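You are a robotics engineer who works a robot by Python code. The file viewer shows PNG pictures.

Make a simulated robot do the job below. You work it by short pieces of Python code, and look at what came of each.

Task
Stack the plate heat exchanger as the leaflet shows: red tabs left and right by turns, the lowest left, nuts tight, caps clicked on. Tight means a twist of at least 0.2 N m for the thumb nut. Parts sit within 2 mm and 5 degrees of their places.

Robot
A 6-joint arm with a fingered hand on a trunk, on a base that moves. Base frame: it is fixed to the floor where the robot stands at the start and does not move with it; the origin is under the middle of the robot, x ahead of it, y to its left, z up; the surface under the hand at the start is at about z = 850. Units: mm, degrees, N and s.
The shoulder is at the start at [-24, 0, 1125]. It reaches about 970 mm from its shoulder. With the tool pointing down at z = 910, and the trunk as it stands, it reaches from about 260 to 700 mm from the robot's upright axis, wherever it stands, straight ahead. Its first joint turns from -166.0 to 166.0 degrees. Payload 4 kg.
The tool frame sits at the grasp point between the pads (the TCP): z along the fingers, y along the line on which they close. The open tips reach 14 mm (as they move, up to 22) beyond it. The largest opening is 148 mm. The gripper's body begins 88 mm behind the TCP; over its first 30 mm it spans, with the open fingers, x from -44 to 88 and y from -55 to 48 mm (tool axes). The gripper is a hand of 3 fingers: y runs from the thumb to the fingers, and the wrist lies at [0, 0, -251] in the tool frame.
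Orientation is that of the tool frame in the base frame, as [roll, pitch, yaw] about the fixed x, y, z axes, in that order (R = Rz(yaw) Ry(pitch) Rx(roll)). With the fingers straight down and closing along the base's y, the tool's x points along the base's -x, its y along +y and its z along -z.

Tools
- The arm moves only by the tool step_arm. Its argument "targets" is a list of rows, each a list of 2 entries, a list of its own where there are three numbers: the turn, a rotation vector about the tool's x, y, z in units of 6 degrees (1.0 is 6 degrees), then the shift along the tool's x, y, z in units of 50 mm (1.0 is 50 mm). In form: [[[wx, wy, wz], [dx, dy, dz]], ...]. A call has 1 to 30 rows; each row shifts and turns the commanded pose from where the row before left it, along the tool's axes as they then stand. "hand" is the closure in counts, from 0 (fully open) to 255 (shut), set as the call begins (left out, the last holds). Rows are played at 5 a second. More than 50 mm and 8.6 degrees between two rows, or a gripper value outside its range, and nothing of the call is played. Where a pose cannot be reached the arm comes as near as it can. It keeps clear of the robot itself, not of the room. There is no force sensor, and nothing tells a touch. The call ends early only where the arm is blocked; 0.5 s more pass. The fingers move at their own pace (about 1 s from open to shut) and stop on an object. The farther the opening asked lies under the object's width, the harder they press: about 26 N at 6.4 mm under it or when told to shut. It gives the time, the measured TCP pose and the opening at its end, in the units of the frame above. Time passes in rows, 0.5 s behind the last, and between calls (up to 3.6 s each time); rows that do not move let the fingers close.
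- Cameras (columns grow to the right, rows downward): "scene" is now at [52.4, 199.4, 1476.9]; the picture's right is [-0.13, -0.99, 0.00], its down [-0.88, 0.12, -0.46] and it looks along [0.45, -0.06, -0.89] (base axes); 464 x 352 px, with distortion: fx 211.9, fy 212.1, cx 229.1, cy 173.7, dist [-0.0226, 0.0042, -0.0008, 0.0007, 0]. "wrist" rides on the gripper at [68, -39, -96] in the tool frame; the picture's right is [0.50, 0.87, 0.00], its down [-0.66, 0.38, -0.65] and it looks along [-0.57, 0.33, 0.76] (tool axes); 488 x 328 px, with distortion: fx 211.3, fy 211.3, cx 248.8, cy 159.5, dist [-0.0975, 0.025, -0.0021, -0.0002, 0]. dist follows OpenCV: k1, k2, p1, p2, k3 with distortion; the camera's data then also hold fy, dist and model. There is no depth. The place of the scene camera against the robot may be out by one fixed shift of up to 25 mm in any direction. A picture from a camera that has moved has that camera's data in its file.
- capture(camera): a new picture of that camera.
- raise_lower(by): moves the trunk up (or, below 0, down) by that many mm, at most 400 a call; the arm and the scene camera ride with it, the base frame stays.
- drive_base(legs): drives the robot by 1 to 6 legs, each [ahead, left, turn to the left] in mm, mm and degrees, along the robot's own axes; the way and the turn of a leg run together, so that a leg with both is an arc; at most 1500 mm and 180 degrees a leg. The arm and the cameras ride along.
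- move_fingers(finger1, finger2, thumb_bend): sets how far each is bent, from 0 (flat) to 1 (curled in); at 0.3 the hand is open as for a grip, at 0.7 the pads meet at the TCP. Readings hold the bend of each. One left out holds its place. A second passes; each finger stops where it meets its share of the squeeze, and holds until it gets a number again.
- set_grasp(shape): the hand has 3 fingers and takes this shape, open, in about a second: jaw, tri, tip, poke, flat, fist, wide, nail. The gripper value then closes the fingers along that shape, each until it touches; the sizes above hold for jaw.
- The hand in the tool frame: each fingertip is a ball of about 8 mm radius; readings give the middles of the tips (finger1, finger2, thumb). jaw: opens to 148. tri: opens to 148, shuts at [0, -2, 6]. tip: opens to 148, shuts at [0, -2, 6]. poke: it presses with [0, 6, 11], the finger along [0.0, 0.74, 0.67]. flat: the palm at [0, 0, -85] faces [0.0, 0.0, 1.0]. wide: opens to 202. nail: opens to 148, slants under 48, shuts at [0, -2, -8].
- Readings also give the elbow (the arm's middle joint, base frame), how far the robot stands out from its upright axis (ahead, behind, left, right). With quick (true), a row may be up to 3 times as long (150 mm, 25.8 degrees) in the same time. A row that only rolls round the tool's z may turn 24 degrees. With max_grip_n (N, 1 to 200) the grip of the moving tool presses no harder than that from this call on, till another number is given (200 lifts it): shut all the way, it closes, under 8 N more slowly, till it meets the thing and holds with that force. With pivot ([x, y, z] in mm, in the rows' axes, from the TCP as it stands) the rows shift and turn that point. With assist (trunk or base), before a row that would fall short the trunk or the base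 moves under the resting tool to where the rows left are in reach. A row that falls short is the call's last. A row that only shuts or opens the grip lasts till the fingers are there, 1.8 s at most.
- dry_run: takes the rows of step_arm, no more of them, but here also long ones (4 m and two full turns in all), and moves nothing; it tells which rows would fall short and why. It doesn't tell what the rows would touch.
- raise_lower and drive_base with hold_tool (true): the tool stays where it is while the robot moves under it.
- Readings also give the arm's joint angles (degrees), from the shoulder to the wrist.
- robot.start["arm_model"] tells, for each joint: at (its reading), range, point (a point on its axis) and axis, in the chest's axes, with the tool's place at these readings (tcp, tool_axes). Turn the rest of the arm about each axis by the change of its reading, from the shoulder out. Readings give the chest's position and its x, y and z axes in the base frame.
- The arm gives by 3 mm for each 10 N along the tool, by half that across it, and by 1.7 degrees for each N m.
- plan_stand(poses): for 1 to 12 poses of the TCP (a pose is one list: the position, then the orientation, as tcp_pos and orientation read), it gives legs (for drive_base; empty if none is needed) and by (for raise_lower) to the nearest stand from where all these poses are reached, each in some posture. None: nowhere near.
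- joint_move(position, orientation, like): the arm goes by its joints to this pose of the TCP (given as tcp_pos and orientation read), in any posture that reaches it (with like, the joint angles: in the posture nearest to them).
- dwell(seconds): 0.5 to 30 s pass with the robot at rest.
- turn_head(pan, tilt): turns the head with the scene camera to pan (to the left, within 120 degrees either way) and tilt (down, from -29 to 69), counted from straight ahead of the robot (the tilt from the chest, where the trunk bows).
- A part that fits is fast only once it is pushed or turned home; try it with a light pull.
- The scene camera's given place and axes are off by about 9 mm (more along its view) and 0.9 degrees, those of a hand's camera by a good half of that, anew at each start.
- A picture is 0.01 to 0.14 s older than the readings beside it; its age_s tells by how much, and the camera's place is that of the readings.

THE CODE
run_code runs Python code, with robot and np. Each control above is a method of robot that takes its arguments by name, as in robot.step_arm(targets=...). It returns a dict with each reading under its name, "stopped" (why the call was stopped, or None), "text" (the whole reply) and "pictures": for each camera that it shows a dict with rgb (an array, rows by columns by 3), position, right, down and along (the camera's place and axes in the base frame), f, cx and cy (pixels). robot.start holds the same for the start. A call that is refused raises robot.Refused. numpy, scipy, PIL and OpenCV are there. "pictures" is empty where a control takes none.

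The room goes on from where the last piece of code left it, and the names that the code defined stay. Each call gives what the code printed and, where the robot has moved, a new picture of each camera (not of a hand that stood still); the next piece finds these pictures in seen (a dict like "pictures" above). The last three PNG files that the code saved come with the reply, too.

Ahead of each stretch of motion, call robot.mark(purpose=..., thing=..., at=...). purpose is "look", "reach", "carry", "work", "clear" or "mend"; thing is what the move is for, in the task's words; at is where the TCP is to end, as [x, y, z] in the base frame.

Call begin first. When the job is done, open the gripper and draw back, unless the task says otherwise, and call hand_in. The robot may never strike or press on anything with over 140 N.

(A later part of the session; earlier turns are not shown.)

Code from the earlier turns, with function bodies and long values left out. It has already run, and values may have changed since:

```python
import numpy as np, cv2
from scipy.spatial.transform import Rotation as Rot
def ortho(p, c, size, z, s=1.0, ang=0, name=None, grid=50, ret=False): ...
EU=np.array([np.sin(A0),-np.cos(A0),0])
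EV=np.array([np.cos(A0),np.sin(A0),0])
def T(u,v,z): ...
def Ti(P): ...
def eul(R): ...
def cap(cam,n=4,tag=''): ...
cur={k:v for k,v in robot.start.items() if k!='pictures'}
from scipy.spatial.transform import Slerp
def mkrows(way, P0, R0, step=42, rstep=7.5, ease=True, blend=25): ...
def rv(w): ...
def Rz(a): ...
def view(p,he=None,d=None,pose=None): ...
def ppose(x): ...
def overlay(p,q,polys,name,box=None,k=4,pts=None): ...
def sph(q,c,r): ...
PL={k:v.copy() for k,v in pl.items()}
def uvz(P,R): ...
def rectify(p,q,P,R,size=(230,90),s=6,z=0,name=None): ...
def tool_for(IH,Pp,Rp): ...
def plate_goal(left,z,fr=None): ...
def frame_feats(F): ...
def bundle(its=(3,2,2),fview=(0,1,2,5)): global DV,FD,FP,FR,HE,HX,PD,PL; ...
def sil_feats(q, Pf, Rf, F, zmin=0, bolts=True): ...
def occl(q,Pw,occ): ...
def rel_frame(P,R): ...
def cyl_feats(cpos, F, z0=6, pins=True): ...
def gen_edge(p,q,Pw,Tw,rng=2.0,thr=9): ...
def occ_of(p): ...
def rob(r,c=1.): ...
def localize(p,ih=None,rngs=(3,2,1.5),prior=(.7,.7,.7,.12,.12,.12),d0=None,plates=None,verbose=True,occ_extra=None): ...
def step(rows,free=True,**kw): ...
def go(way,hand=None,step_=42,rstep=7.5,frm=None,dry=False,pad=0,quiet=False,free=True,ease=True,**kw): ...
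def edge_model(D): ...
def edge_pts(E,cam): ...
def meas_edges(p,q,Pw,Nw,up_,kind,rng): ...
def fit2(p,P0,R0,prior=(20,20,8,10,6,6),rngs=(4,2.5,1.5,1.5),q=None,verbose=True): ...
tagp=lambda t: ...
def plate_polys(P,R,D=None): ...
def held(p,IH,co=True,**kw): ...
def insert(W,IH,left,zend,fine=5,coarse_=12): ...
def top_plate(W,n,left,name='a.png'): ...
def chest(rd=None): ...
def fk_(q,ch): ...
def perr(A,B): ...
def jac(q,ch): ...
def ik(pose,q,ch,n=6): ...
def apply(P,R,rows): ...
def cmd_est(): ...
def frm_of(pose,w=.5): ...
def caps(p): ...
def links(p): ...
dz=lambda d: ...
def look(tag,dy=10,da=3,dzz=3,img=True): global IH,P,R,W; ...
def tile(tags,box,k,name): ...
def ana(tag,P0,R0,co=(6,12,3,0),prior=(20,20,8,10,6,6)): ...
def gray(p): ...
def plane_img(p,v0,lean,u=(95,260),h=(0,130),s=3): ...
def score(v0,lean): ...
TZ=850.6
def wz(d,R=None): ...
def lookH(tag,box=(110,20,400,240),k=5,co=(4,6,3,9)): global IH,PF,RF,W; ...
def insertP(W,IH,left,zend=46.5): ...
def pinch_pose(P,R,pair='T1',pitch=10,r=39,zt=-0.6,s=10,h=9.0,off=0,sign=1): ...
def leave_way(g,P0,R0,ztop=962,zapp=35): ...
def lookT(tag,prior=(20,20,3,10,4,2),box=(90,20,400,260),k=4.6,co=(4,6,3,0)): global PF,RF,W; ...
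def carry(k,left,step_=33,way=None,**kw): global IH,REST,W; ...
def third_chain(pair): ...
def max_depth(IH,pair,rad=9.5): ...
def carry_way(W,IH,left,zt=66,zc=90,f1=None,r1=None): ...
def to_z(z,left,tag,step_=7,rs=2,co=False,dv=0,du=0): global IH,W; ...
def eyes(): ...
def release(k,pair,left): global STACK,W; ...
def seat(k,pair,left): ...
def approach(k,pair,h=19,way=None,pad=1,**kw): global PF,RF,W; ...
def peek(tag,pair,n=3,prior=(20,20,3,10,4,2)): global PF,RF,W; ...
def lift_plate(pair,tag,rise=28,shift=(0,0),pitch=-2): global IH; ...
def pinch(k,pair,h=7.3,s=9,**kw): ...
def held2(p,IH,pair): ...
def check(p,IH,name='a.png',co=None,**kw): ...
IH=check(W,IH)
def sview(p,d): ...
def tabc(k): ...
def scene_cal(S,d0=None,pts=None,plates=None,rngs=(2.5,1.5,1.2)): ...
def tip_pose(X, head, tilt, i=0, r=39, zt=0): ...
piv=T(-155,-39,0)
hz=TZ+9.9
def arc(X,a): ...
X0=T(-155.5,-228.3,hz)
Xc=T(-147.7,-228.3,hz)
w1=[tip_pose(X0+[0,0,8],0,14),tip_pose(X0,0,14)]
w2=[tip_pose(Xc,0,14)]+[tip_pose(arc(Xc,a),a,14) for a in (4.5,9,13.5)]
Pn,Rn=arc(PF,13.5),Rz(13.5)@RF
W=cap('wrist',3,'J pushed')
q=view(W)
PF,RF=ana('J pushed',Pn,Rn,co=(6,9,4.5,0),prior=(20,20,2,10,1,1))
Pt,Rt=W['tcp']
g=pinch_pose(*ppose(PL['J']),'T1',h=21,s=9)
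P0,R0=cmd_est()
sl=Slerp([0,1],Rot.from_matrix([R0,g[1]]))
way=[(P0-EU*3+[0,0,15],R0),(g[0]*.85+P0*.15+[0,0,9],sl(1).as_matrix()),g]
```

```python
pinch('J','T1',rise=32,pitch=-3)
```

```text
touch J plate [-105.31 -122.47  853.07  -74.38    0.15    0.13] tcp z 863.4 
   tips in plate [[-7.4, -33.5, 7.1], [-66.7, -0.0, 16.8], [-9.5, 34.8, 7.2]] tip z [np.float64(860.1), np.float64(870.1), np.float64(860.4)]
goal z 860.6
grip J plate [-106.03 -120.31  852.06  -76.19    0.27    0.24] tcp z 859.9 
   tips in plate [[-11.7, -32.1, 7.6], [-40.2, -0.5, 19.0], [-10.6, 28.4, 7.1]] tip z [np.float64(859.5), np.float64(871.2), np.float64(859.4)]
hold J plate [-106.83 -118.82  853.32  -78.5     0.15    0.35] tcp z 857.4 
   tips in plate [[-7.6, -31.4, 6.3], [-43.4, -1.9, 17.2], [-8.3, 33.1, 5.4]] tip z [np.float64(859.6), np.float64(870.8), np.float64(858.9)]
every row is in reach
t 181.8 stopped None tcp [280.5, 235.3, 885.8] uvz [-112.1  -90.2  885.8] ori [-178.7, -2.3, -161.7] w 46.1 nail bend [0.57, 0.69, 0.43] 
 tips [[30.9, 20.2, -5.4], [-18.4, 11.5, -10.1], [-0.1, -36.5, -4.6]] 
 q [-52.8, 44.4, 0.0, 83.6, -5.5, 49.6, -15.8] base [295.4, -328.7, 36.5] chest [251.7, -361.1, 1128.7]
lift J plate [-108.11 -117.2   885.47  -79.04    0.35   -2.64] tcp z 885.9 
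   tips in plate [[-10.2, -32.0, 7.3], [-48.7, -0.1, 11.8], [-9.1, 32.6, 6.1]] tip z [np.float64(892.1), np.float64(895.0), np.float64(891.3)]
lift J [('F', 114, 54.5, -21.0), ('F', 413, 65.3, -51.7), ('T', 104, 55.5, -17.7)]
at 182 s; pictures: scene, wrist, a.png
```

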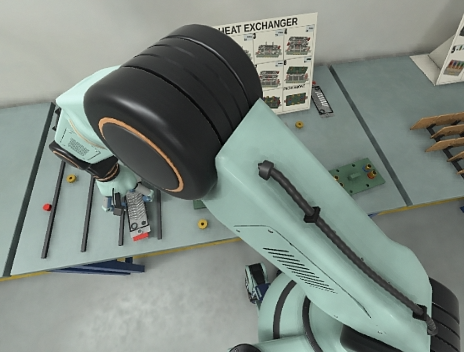

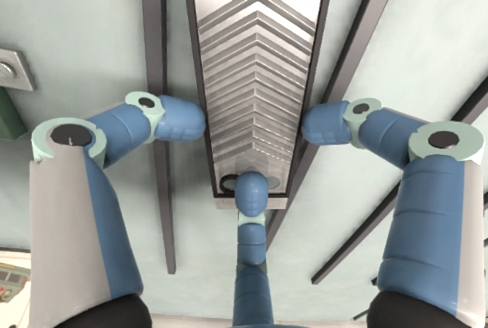

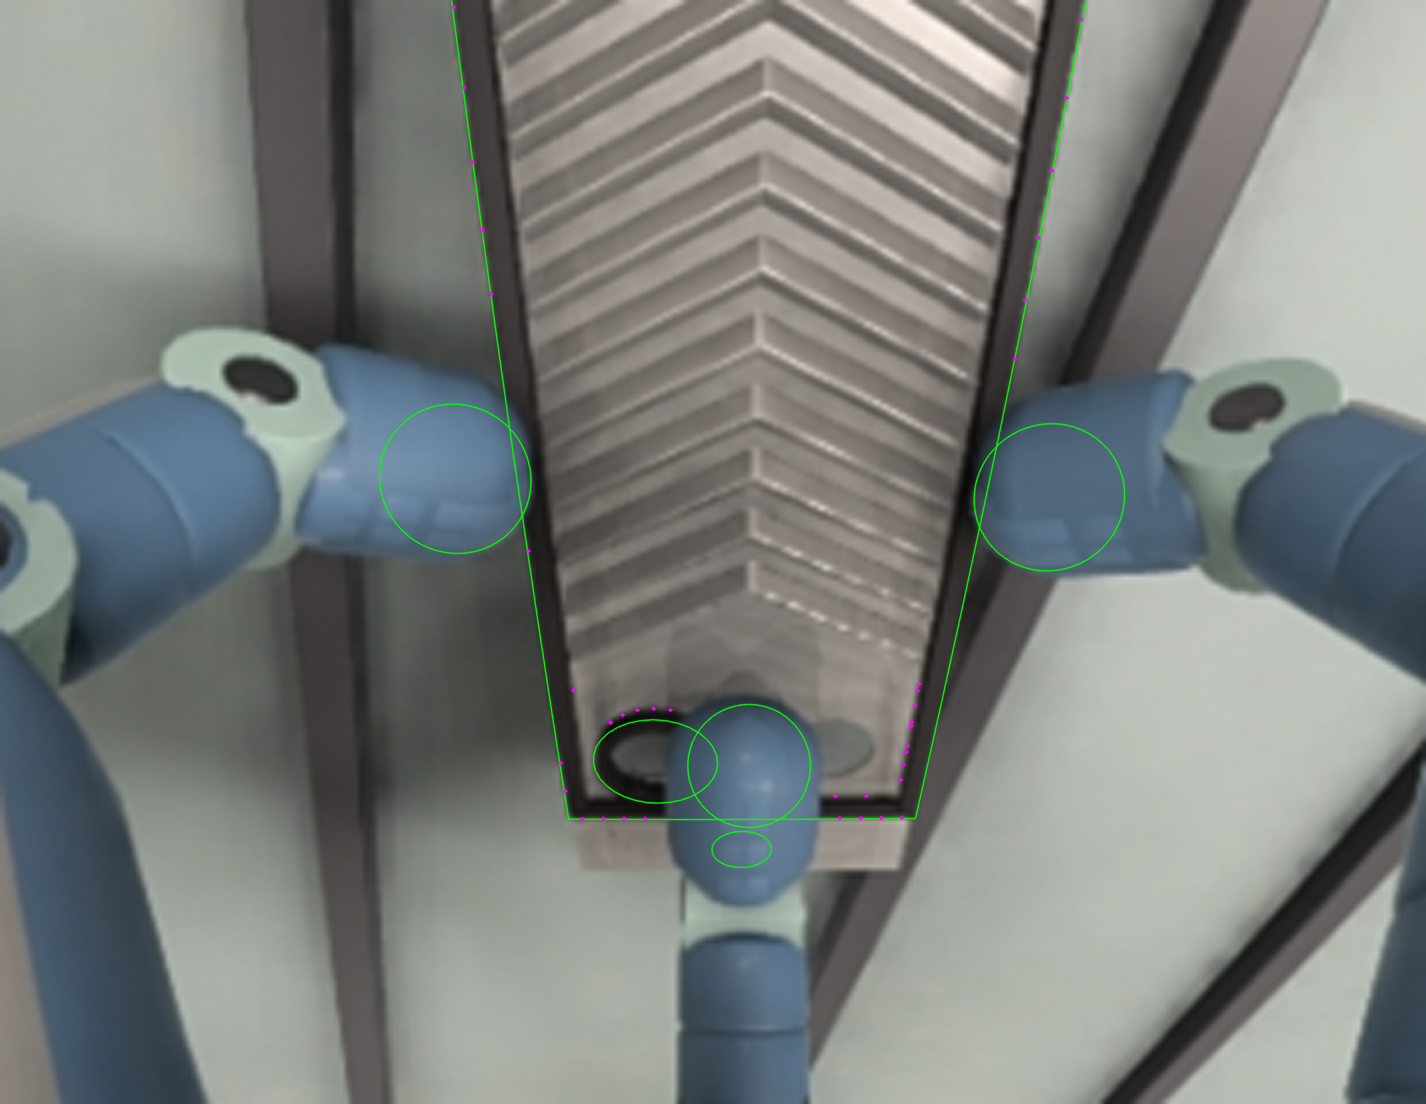

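```python
carry('J',True,zt=67,f1=.27,r1=.22)
```

```text
21 every row is in reach
t 186.4 stopped None tcp [453.0, -4.3, 934.1] uvz [183.  -96.6 934.1] ori [179.9, 0.3, 98.1] w 46.1 nail bend [0.56, 0.69, 0.44] 
 tips [[31.4, 19.5, -5.0], [-18.4, 11.5, -10.1], [0.3, -34.8, -6.3]] 
 q [-27.1, 14.6, 0.0, 127.3, -7.1, 31.8, 61.2] base [295.4, -328.6, 36.5] chest [251.2, -360.7, 1128.7]
 err uvz [1.37 0.43 1.22] rot [-0.52  0.13  0.28]
fit2 n 51 inl 50 med 0.11 d [ 0.01 -0.   -0.   -0.    0.02  0.01] sd [0.23 0.04 0.13 0.05 0.27 0.17]
in hand [ 24.79 -12.2    1.66 -31.95  -1.75   3.09] tips in plate [[-11.5, -30.2, 7.0], [-49.8, 3.0, 9.0], [-9.2, 32.4, 6.5]]
loc d [ 0.08  0.05 -0.25  0.07 -0.03  0.03] sd [0.14 0.13 0.4  0.09 0.09 0.08] {'fr': (2, 0.18), 'G': (32, 0.16), 'cyl': (15, 0.24), 'H': (42, 0.11)}
plate in frame [ 0.35  0.92 68.08] holes off L [ 0.58 -2.72 63.3 ] R [ 0.13  4.57 72.86] roll 1.69
J at tips [('F', 106, 56.1, -20.4), ('F', 409, 66.3, -52.1), ('T', 111, 54.7, -17.9), ('T', 533, 61.7, -73.7)]
at 186 s; pictures: scene, wrist, a.png
```

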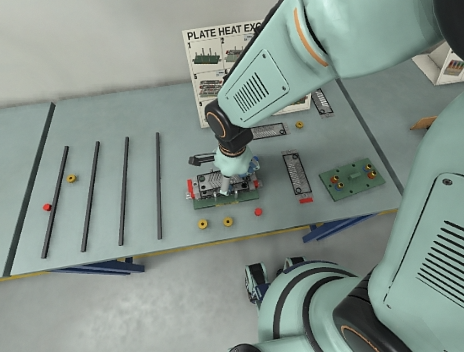

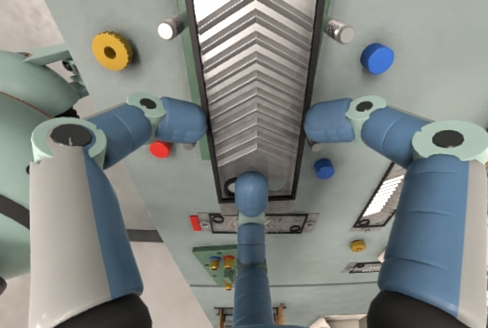

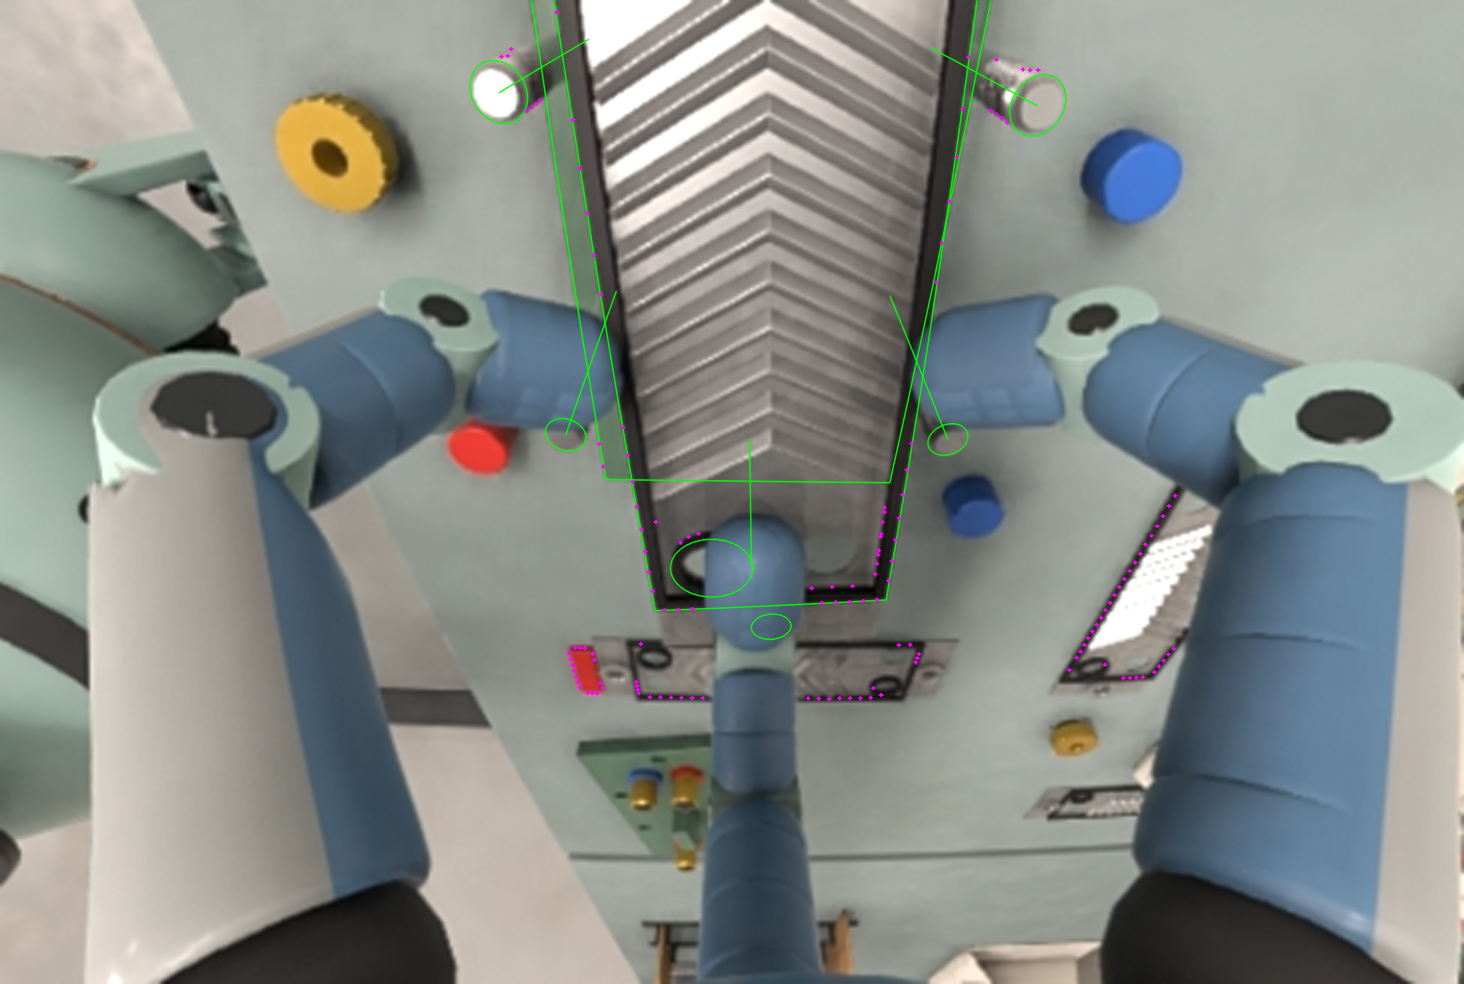

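```python
to_z(59.5,True,'J at 59',du=.2,dv=.1); hs=eyes()
if min(h[2] for h in hs)>57 and max(abs(h[1]) for h in hs)<1.5: seat('J','T1',True)
```

```text
187.3 [[31.4, 19.5, -5.0], [-18.4, 11.5, -10.1], [0.3, -34.8, -6.3]]
fit2 n 43 inl 43 med 0.08 d [0. 0. 0. 0. 0. 0.] sd [0.23 0.05 0.14 0.05 0.26 0.16]
in hand [ 24.87 -12.27   1.8  -31.95  -1.8    3.3 ] tips in plate [[-11.6, -30.2, 7.1], [-49.9, 3.0, 9.0], [-9.4, 32.3, 6.6]]
loc d [-0.02  0.07  0.07  0.04 -0.06  0.05] sd [0.1  0.12 0.38 0.08 0.09 0.08] {'fr': (2, 0.09), 'G': (24, 0.09), 'cyl': (32, 0.34), 'H': (57, 0.16)}
plate in frame [-0.47 -0.18 58.23] holes off L [-0.46  0.2  58.17] R [-0.47 -0.56 58.28] roll -0.26
chain in plate [[-49.9, 3.0, 9.0], [-71.9, 3.2, 16.5], [-91.4, 4.1, 44.5]] max pin height 11.0
188.8 [[31.4, 19.5, -5.0], [-17.9, 11.7, -10.1], [0.3, -34.8, -6.3]]
fit2 n 38 inl 38 med 0.05 d [ 0.  0. -0.  0.  0.  0.] sd [0.23 0.06 0.18 0.06 0.27 0.2 ]
in hand [ 24.89 -12.37   1.84 -31.76  -1.87   3.48] tips in plate [[-11.6, -30.3, 7.1], [-49.7, 2.4, 8.9], [-9.6, 32.2, 6.5]]
loc d [-0.02  0.15 -0.37  0.17 -0.08  0.05] sd [0.07 0.08 0.31 0.07 0.08 0.06] {'fr': (10, 0.11), 'G': (17, 0.15), 'cyl': (38, 0.24), 'H': (55, 0.19)}
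plate in frame [ 0.15  0.71 44.4 ] holes off L [ 0.15  0.66 44.09] R [ 0.15  0.77 44.71] roll -0.1
t 190.1 stopped None tcp [451.1, -5.1, 908.5] uvz [182.5 -98.6 908.5] ori [-179.9, -3.7, 95.8] w 50.5 fingers bend [0.56, 0.69, 0.46] 
 tips [[31.1, 18.1, -0.6], [-18.4, 10.2, -11.5], [-0.4, -38.3, -4.5]] 
 q [-25.3, 16.6, 0.0, 130.7, -2.6, 22.8, 57.9] base [295.4, -328.7, 36.5] chest [251.3, -361.0, 1128.7]
loc d [-0.05  0.12 -0.4   0.16 -0.07  0.04] sd [0.07 0.07 0.31 0.07 0.08 0.07] {'fr': (11, 0.1), 'G': (8, 0.13), 'cyl': (44, 0.21), 'H': (55, 0.19)}
fit2 n 35 inl 35 med 0.06 d [ 0.23  0.01  0.15  0.44 -0.19  0.65] sd [0.26 0.13 0.67 0.14 0.32 0.55]
plate in frame [-0.23 -0.01 26.  ] holes off L [-0.23 -0.63 25.08] R [-0.24  0.61 26.92] roll -0.2
at 190 s; pictures: scene, wrist, a.png
```

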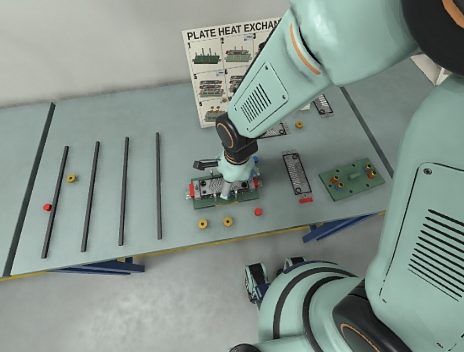

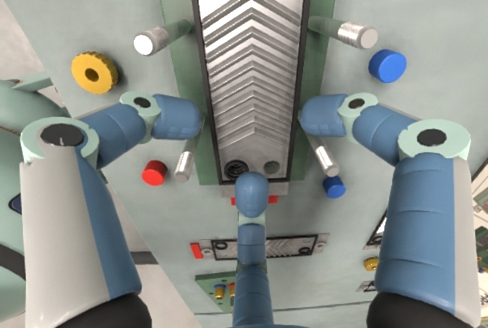

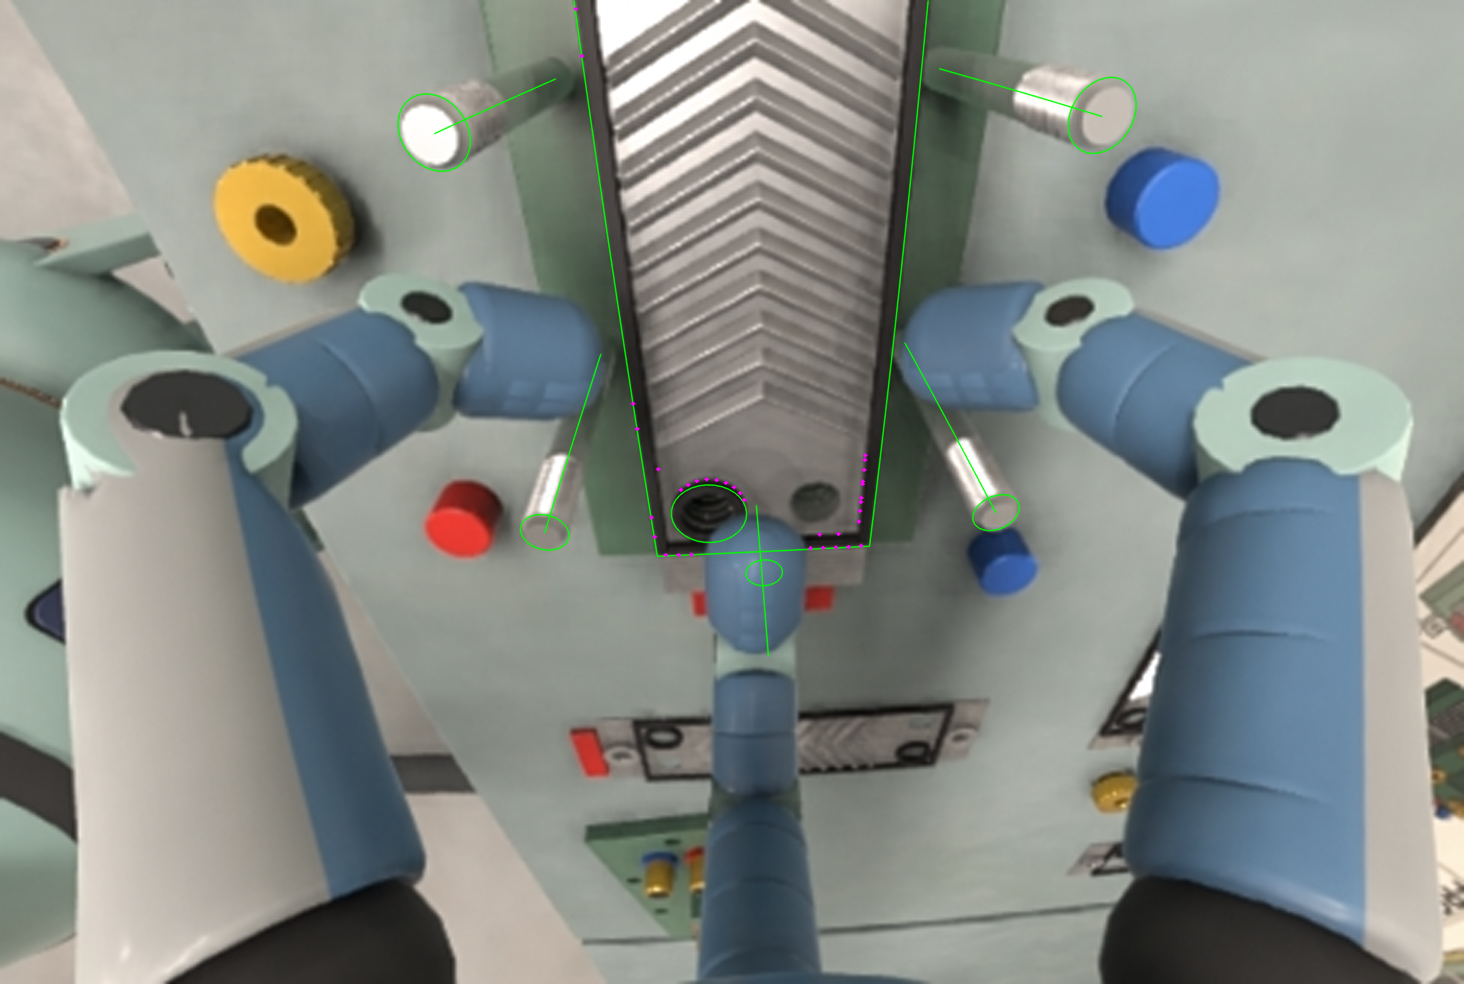

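```python
CP='T2'; approach('H','T2',h=20)
```

```text
cmd-meas [-0.5  -0.29 -0.11  0.02 -0.2   0.15]
9 every row is in reach
t 192.4 stopped None tcp [619.2, -146.4, 873.9] uvz [396.5 -49.4 873.9] ori [175.1, -8.8, 67.8] w 62.0 nail bend [0.54, 0.54, 0.46] 
 tips [[33.2, 19.2, -0.3], [-34.5, 19.5, 0.3], [0.7, -38.6, 0.3]] 
 q [7.4, 20.5, 0.0, 133.9, 18.4, 8.6, 33.5] base [295.4, -328.7, 36.5] chest [251.1, -361.1, 1128.7]
 err uvz [0.98 0.61 0.52] rot [0.19 0.06 0.15]
pre H plate [395.09 -78.54 852.77 -89.78  -0.02  -0.28] tcp z 874.4 
   tips in plate [[-66.5, 0.3, 29.0], [-9.2, 34.6, 17.8], [-10.3, -33.3, 18.3]] tip z [np.float64(881.4), np.float64(870.5), np.float64(871.0)]
at 192 s; pictures: scene, wrist, a.png
```

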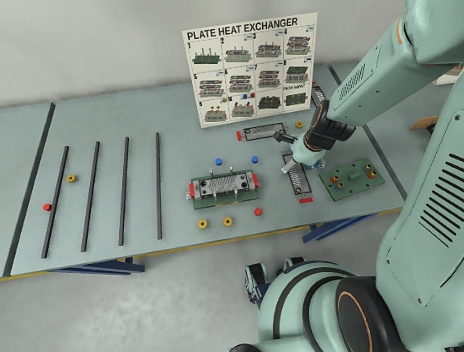

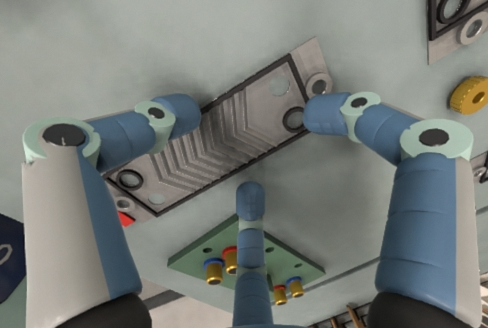

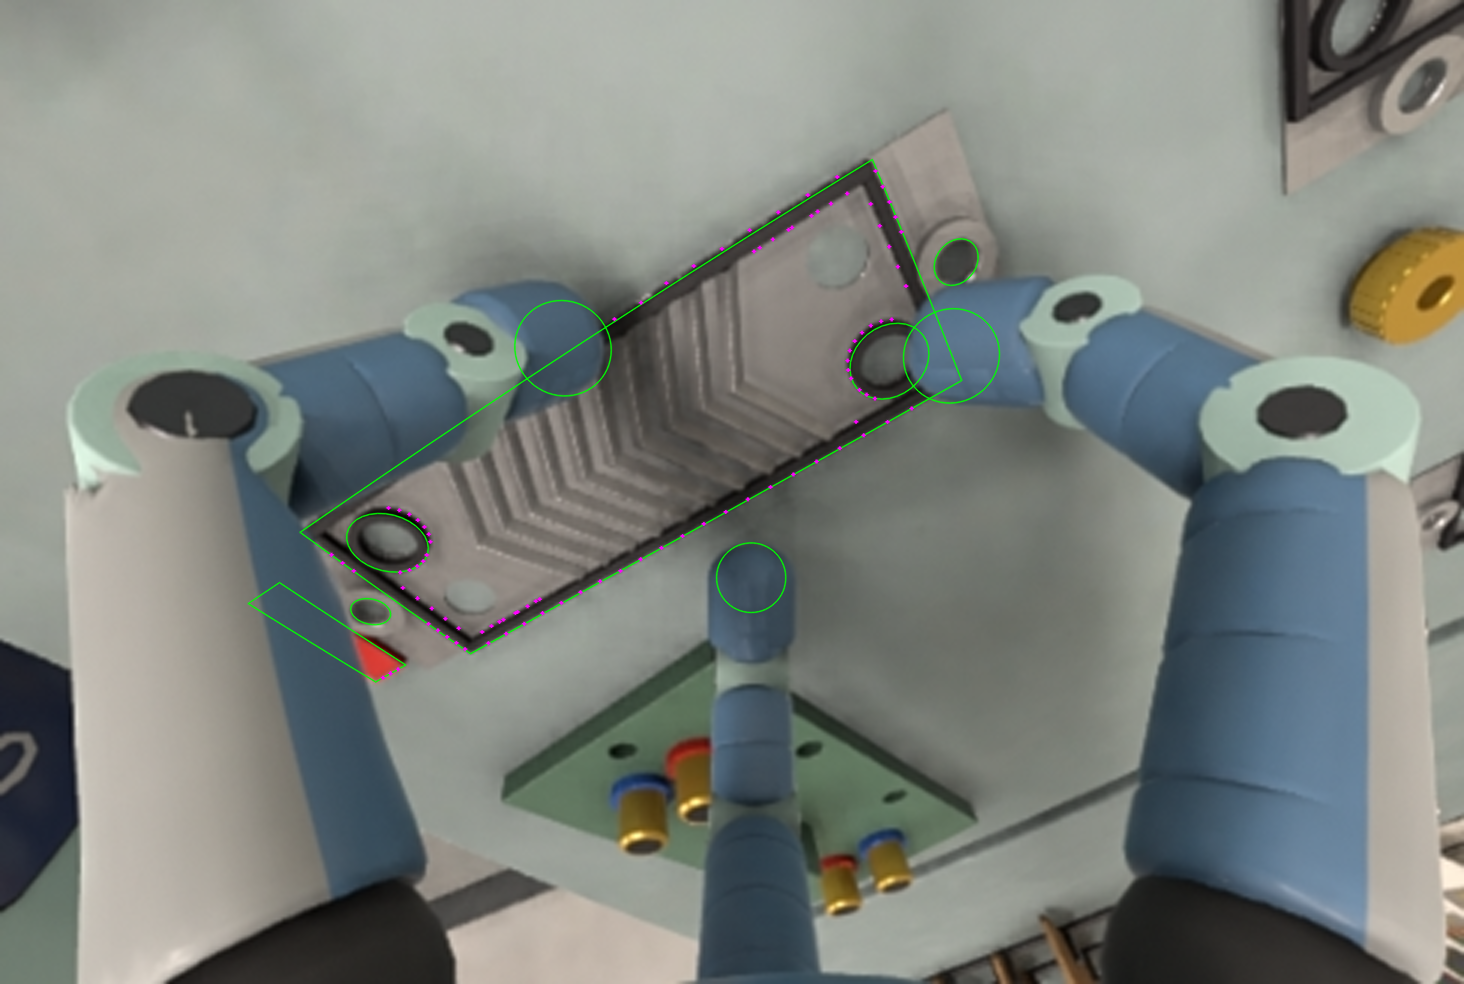

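```python
ch=(np.array(cur['chest position']),np.array(cur['chest axes']).T); q=np.array(cur['joint angles'])
for h,p_ in ((16,10),(7.3,10),(3,10),(12,10),(25,4),(36,-3)):
    g=pinch_pose(PF,RF,'T2',h=h,s=9,pitch=p_,zt=0); q=ik(g,q,ch,n=30); print(h,q.round(1))
```

```text
16 [  7.2  21.1   0.  133.8  16.3   8.3  36.1]
7.3 [  7.2  22.6   0.  133.7  19.5   6.9  32.9]
3 [  7.2  23.3   0.  133.7  21.4   6.3  30.9]
12 [  7.2  21.8   0.  133.7  17.6   7.6  34.7]
25 [  6.7  21.6   0.  129.    4.4  18.3  48.4]
36 [  6.1  22.9   0.  123.2   0.9  29.7  52.2]
at 192 s; pictures: none, as the robot has not moved
```

```python
pinch('H','T2',rise=28,pitch=-3)
```

```text
touch H plate [394.32 -78.19 853.44 -89.8   -0.22  -0.28] tcp z 863.3 
   tips in plate [[-65.8, -0.6, 16.8], [-8.1, 33.4, 6.5], [-9.7, -34.4, 6.1]] tip z [np.float64(869.9), np.float64(859.7), np.float64(859.6)]
goal z 861.2
grip H plate [393.7  -76.62 852.87 -88.86   0.04  -0.21] tcp z 860.4 
   tips in plate [[-47.8, 0.8, 16.5], [-9.2, 32.1, 6.5], [-8.8, -28.7, 6.7]] tip z [np.float64(869.2), np.float64(859.4), np.float64(859.5)]
hold H plate [396.87 -74.09 853.3  -84.95   0.6   -0.25] tcp z 856.2 
   tips in plate [[-42.5, 1.9, 17.2], [-7.5, 33.0, 7.3], [-7.5, -33.0, 6.1]] tip z [np.float64(870.3), np.float64(860.9), np.float64(859.1)]
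every row is in reach
t 196.5 stopped None tcp [621.2, -141.0, 880.6] uvz [393.4 -44.5 880.6] ori [-178.8, 2.6, 72.1] w 46.2 nail bend [0.69, 0.57, 0.43] 
 tips [[19.4, 10.1, -11.3], [-30.3, 20.7, -5.4], [-0.3, -35.8, -4.5]] 
 q [5.6, 23.8, 0.0, 122.8, 0.0, 28.8, 48.6] base [295.5, -328.7, 36.5] chest [251.1, -361.3, 1129.4]
lift H plate [396.6  -71.55 881.68 -84.25  -0.53  -3.88] tcp z 880.8 
   tips in plate [[-48.1, -1.5, 12.5], [-10.1, 32.2, 6.4], [-8.6, -31.7, 4.7]] tip z [np.float64(891.0), np.float64(887.1), np.float64(886.1)]
lift H [('F', 111, 42.8, -18.5), ('F', 302, 16.4, -68.1), ('F', 358, 60.5, -47.8), ('T', 118, 56.1, -17.8), ('T', 514, 55.7, -83.4)]
at 196 s; pictures: scene, wrist, a.png
```

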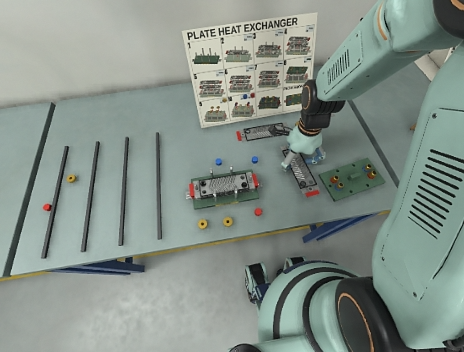

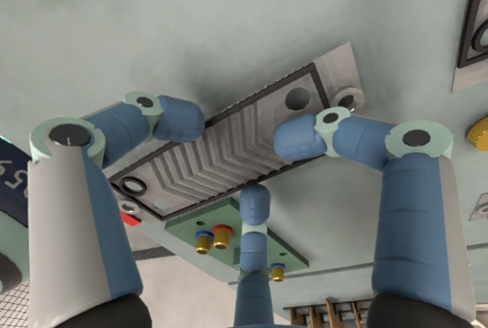

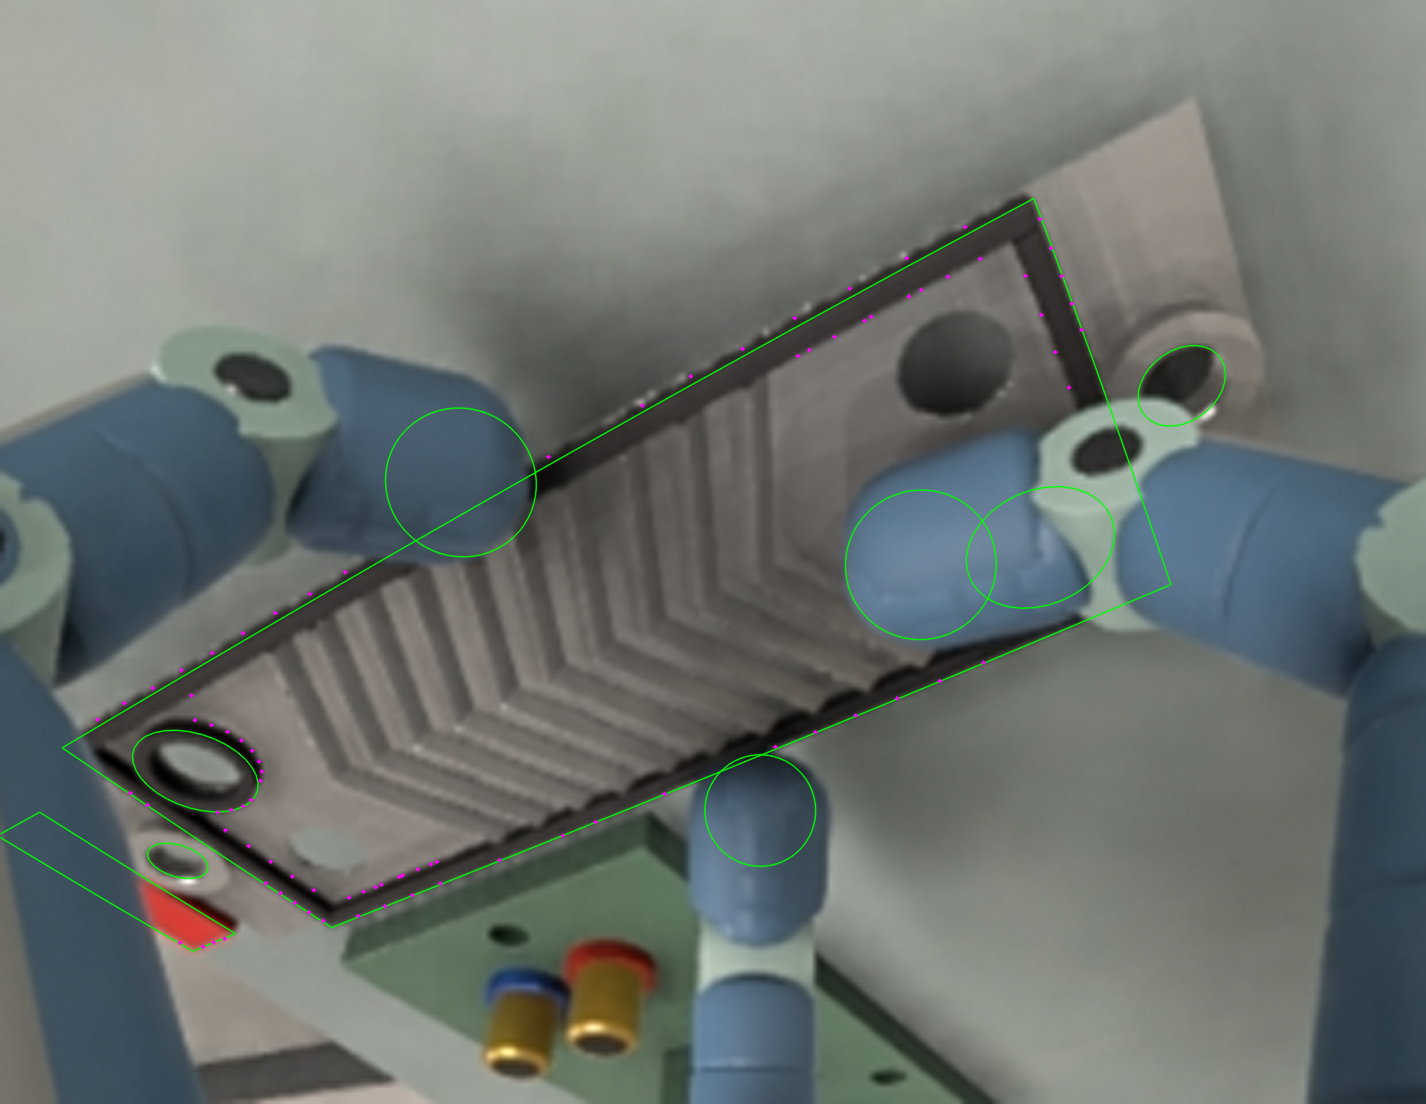

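```python
def tipped(IH,deg):
    c=IH[0]+IH[1]@[-5,0,0]; R=IH[1]@rv([0,deg,0]); return c+R@[5,0,0],R
IH=tipped(IH,3)
carry('H',False,zt=68,f1=.27,r1=.22)
```

```text
19 every row is in reach
t 200.7 stopped None tcp [420.4, 38.6, 933.5] uvz [129.1 -96.8 933.5] ori [-179.5, 1.7, 156.8] w 46.1 nail bend [0.69, 0.57, 0.44] 
 tips [[19.4, 10.1, -11.3], [-30.5, 20.3, -5.0], [-0.3, -35.8, -4.5]] 
 q [-35.0, 18.0, 0.0, 122.3, -10.8, 34.5, 13.2] base [295.5, -328.7, 36.5] chest [252.1, -361.4, 1129.7]
 err uvz [1.03 0.51 1.56] rot [ 0.06  0.41 -0.05]
fit2 n 86 inl 84 med 0.08 d [-0.  0. -0.  0. -0.  0.] sd [0.05 0.08 0.12 0.07 0.12 0.09]
in hand [ -24.1   -12.83    1.25 -148.93    0.97    3.49] tips in plate [[-49.8, -3.0, 9.5], [-12.0, 31.6, 6.1], [-8.9, -32.0, 4.7]]
loc d [ 0.62 -0.19 -0.22  0.03  0.01  0.07] sd [0.32 0.13 0.51 0.11 0.1  0.09] {'fr': (4, 0.17), 'G': (30, 0.18), 'cyl': (15, 0.21)}
plate in frame [ 1.93  0.42 68.39] holes off L [ 2.01  2.78 70.88] R [ 1.86 -1.94 65.9 ] roll 0.4
H at tips [('F', 108, 42.7, -18.3), ('F', 340, 60.5, -47.6), ('T', 107, 55.7, -18.0)]
at 201 s; pictures: scene, wrist, a.png
```

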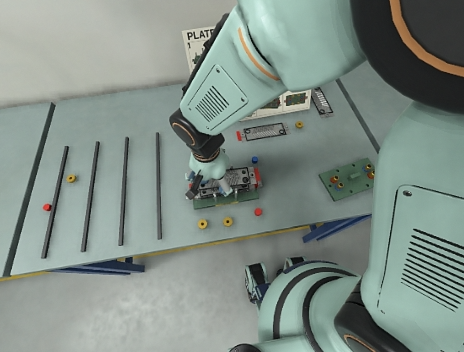

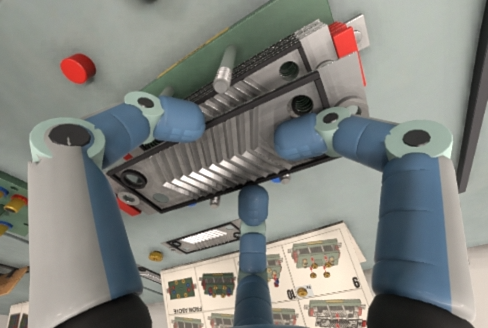

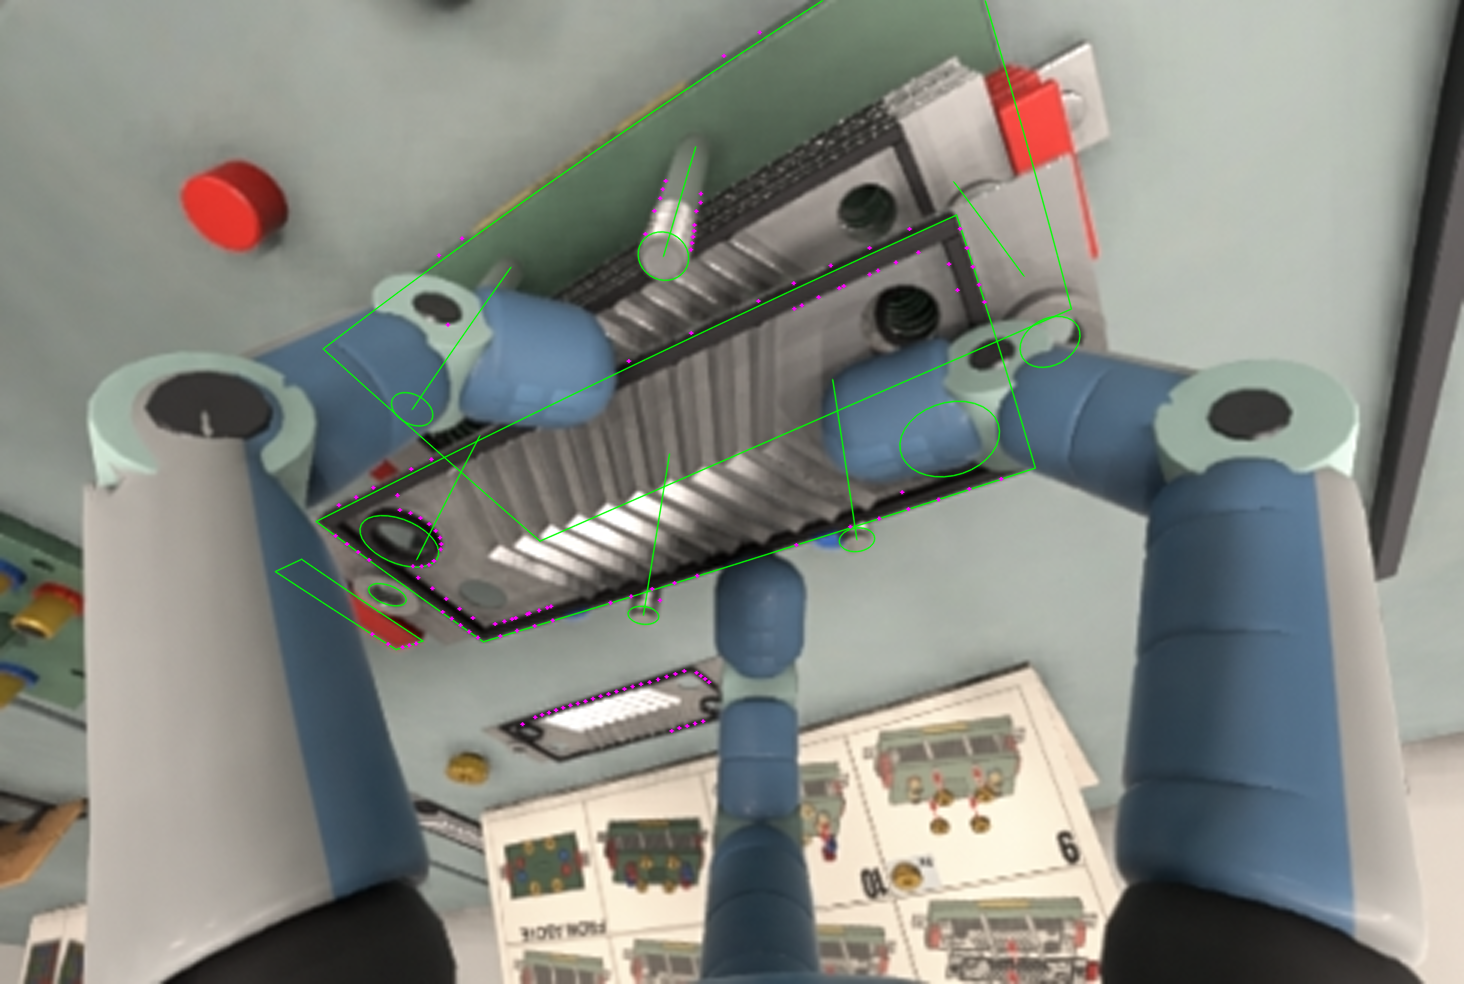

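```python
to_z(59.5,False,'H at 59',du=.2,dv=.1); hs=eyes()
if min(h[2] for h in hs)>57 and max(abs(h[1]) for h in hs)<1.5: seat('H','T2',False)
```

```text
201.6 [[19.4, 10.1, -11.3], [-30.5, 20.3, -5.0], [-0.3, -35.8, -4.5]]
fit2 n 81 inl 78 med 0.08 d [ 0. -0. -0. -0.  0. -0.] sd [0.05 0.08 0.12 0.07 0.13 0.1 ]
in hand [ -24.09  -12.87    1.24 -148.94    0.99    3.55] tips in plate [[-49.8, -2.9, 9.4], [-12.0, 31.6, 6.1], [-8.9, -32.0, 4.6]]
loc d [ 0.42 -0.55 -0.48  0.04  0.06  0.02] sd [0.37 0.11 0.52 0.11 0.1  0.08] {'fr': (3, 0.43), 'G': (26, 0.14), 'cyl': (18, 0.12)}
plate in frame [-0.85  0.66 59.48] holes off L [-0.85  0.34 59.54] R [-0.85  0.98 59.43] roll -0.07
chain in plate [[-49.8, -2.9, 9.4], [-71.8, -4.4, 15.7], [-91.2, -6.0, 43.6]] max pin height 11.0
202.7 [[19.4, 10.1, -11.3], [-30.5, 20.3, -5.0], [-0.3, -35.8, -4.5]]
fit2 n 72 inl 69 med 0.07 d [-0.    0.02 -0.01  0.   -0.01 -0.02] sd [0.05 0.09 0.13 0.08 0.13 0.1 ]
in hand [ -24.07  -12.92    1.19 -148.93    0.99    3.61] tips in plate [[-49.8, -2.9, 9.3], [-12.0, 31.7, 6.0], [-8.9, -32.0, 4.6]]
loc d [-0.25 -0.76 -0.3   0.07  0.02  0.07] sd [0.25 0.08 0.5  0.11 0.1  0.07] {'fr': (4, 0.31), 'G': (27, 0.15), 'cyl': (33, 0.15)}
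plate in frame [ 0.98  0.53 43.84] holes off L [ 0.98  1.09 44.08] R [ 0.97 -0.03 43.61] roll -0.01
t 204.0 stopped None tcp [419.0, 39.3, 908.0] uvz [127.7 -97.5 908. ] ori [-179.1, 3.5, 158.2] w 38.0 fingers bend [0.69, 0.55, 0.46] 
 tips [[18.9, 11.5, -11.1], [-32.3, 18.9, 0.1], [0.7, -38.5, -4.1]] 
 q [-35.8, 21.6, 0.0, 122.4, -15.1, 31.9, 16.7] base [295.4, -328.7, 36.5] chest [252.0, -361.2, 1129.7]
loc d [ 0.66 -0.76 -0.12  0.07  0.01  0.04] sd [0.16 0.07 0.49 0.11 0.1  0.06] {'fr': (4, 0.44), 'G': (28, 0.15), 'cyl': (37, 0.1)}
fit2 n 80 inl 77 med 0.07 d [ 0.06  0.54  0.81  0.3  -0.13 -0.19] sd [0.05 0.09 0.17 0.07 0.15 0.13]
plate in frame [ 0.06  0.54 30.66] holes off L [ 0.06  0.12 30.38] R [ 0.06  0.95 30.94] roll 0.13
at 204 s; pictures: scene, wrist, a.png
```

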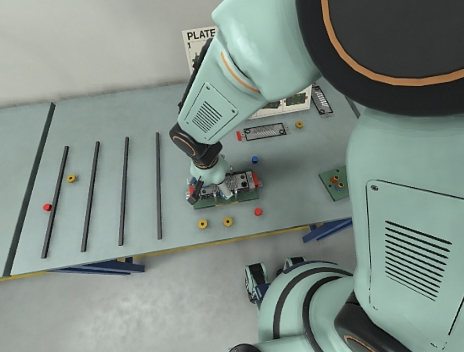

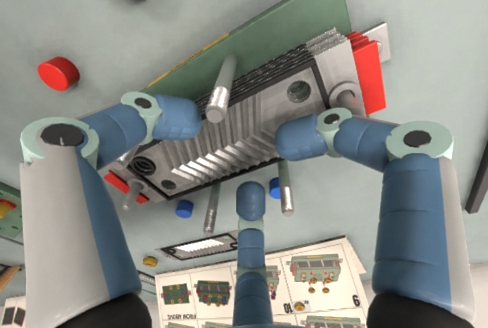

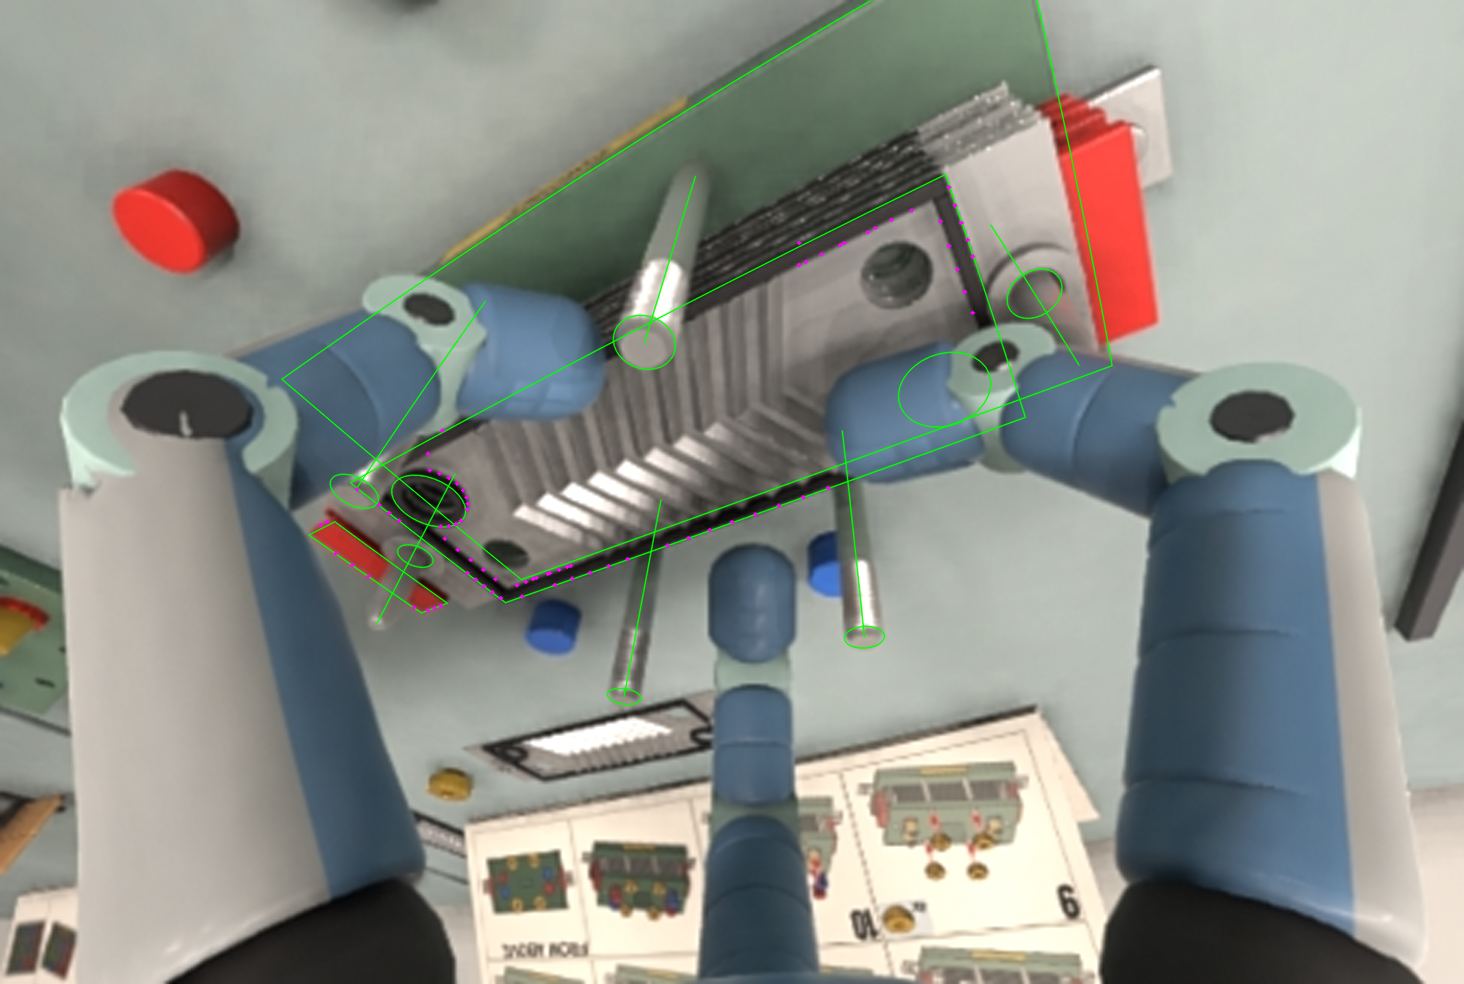

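```python
CP='T1'; approach('G','T1',h=20)
```

```text
cmd-meas [ 0.21  0.97  0.05  0.14  0.06 -0.08]
11 every row is in reach
t 206.6 stopped None tcp [720.8, -26.0, 874.1] uvz [361.5 104.2 874.1] ori [175.0, 8.9, 98.2] w 62.0 nail bend [0.54, 0.55, 0.46] 
 tips [[33.9, 19.2, -0.1], [-34.6, 18.8, 0.5], [-0.6, -38.8, 0.1]] 
 q [-3.9, 38.0, 0.0, 93.9, -16.1, 42.1, 43.6] base [295.4, -328.7, 36.5] chest [252.0, -361.0, 1129.7]
 err uvz [-0.02  0.88  0.72] rot [-0.26  0.   -0.14]
pre G plate [ 332.24  101.98  852.72 -178.34   -0.2     0.25] tcp z 874.9 
   tips in plate [[-9.6, -34.3, 18.5], [-67.8, 0.3, 28.4], [-10.4, 33.2, 18.9]] tip z [np.float64(871.4), np.float64(881.4), np.float64(871.6)]
at 207 s; pictures: scene, wrist, a.png
```

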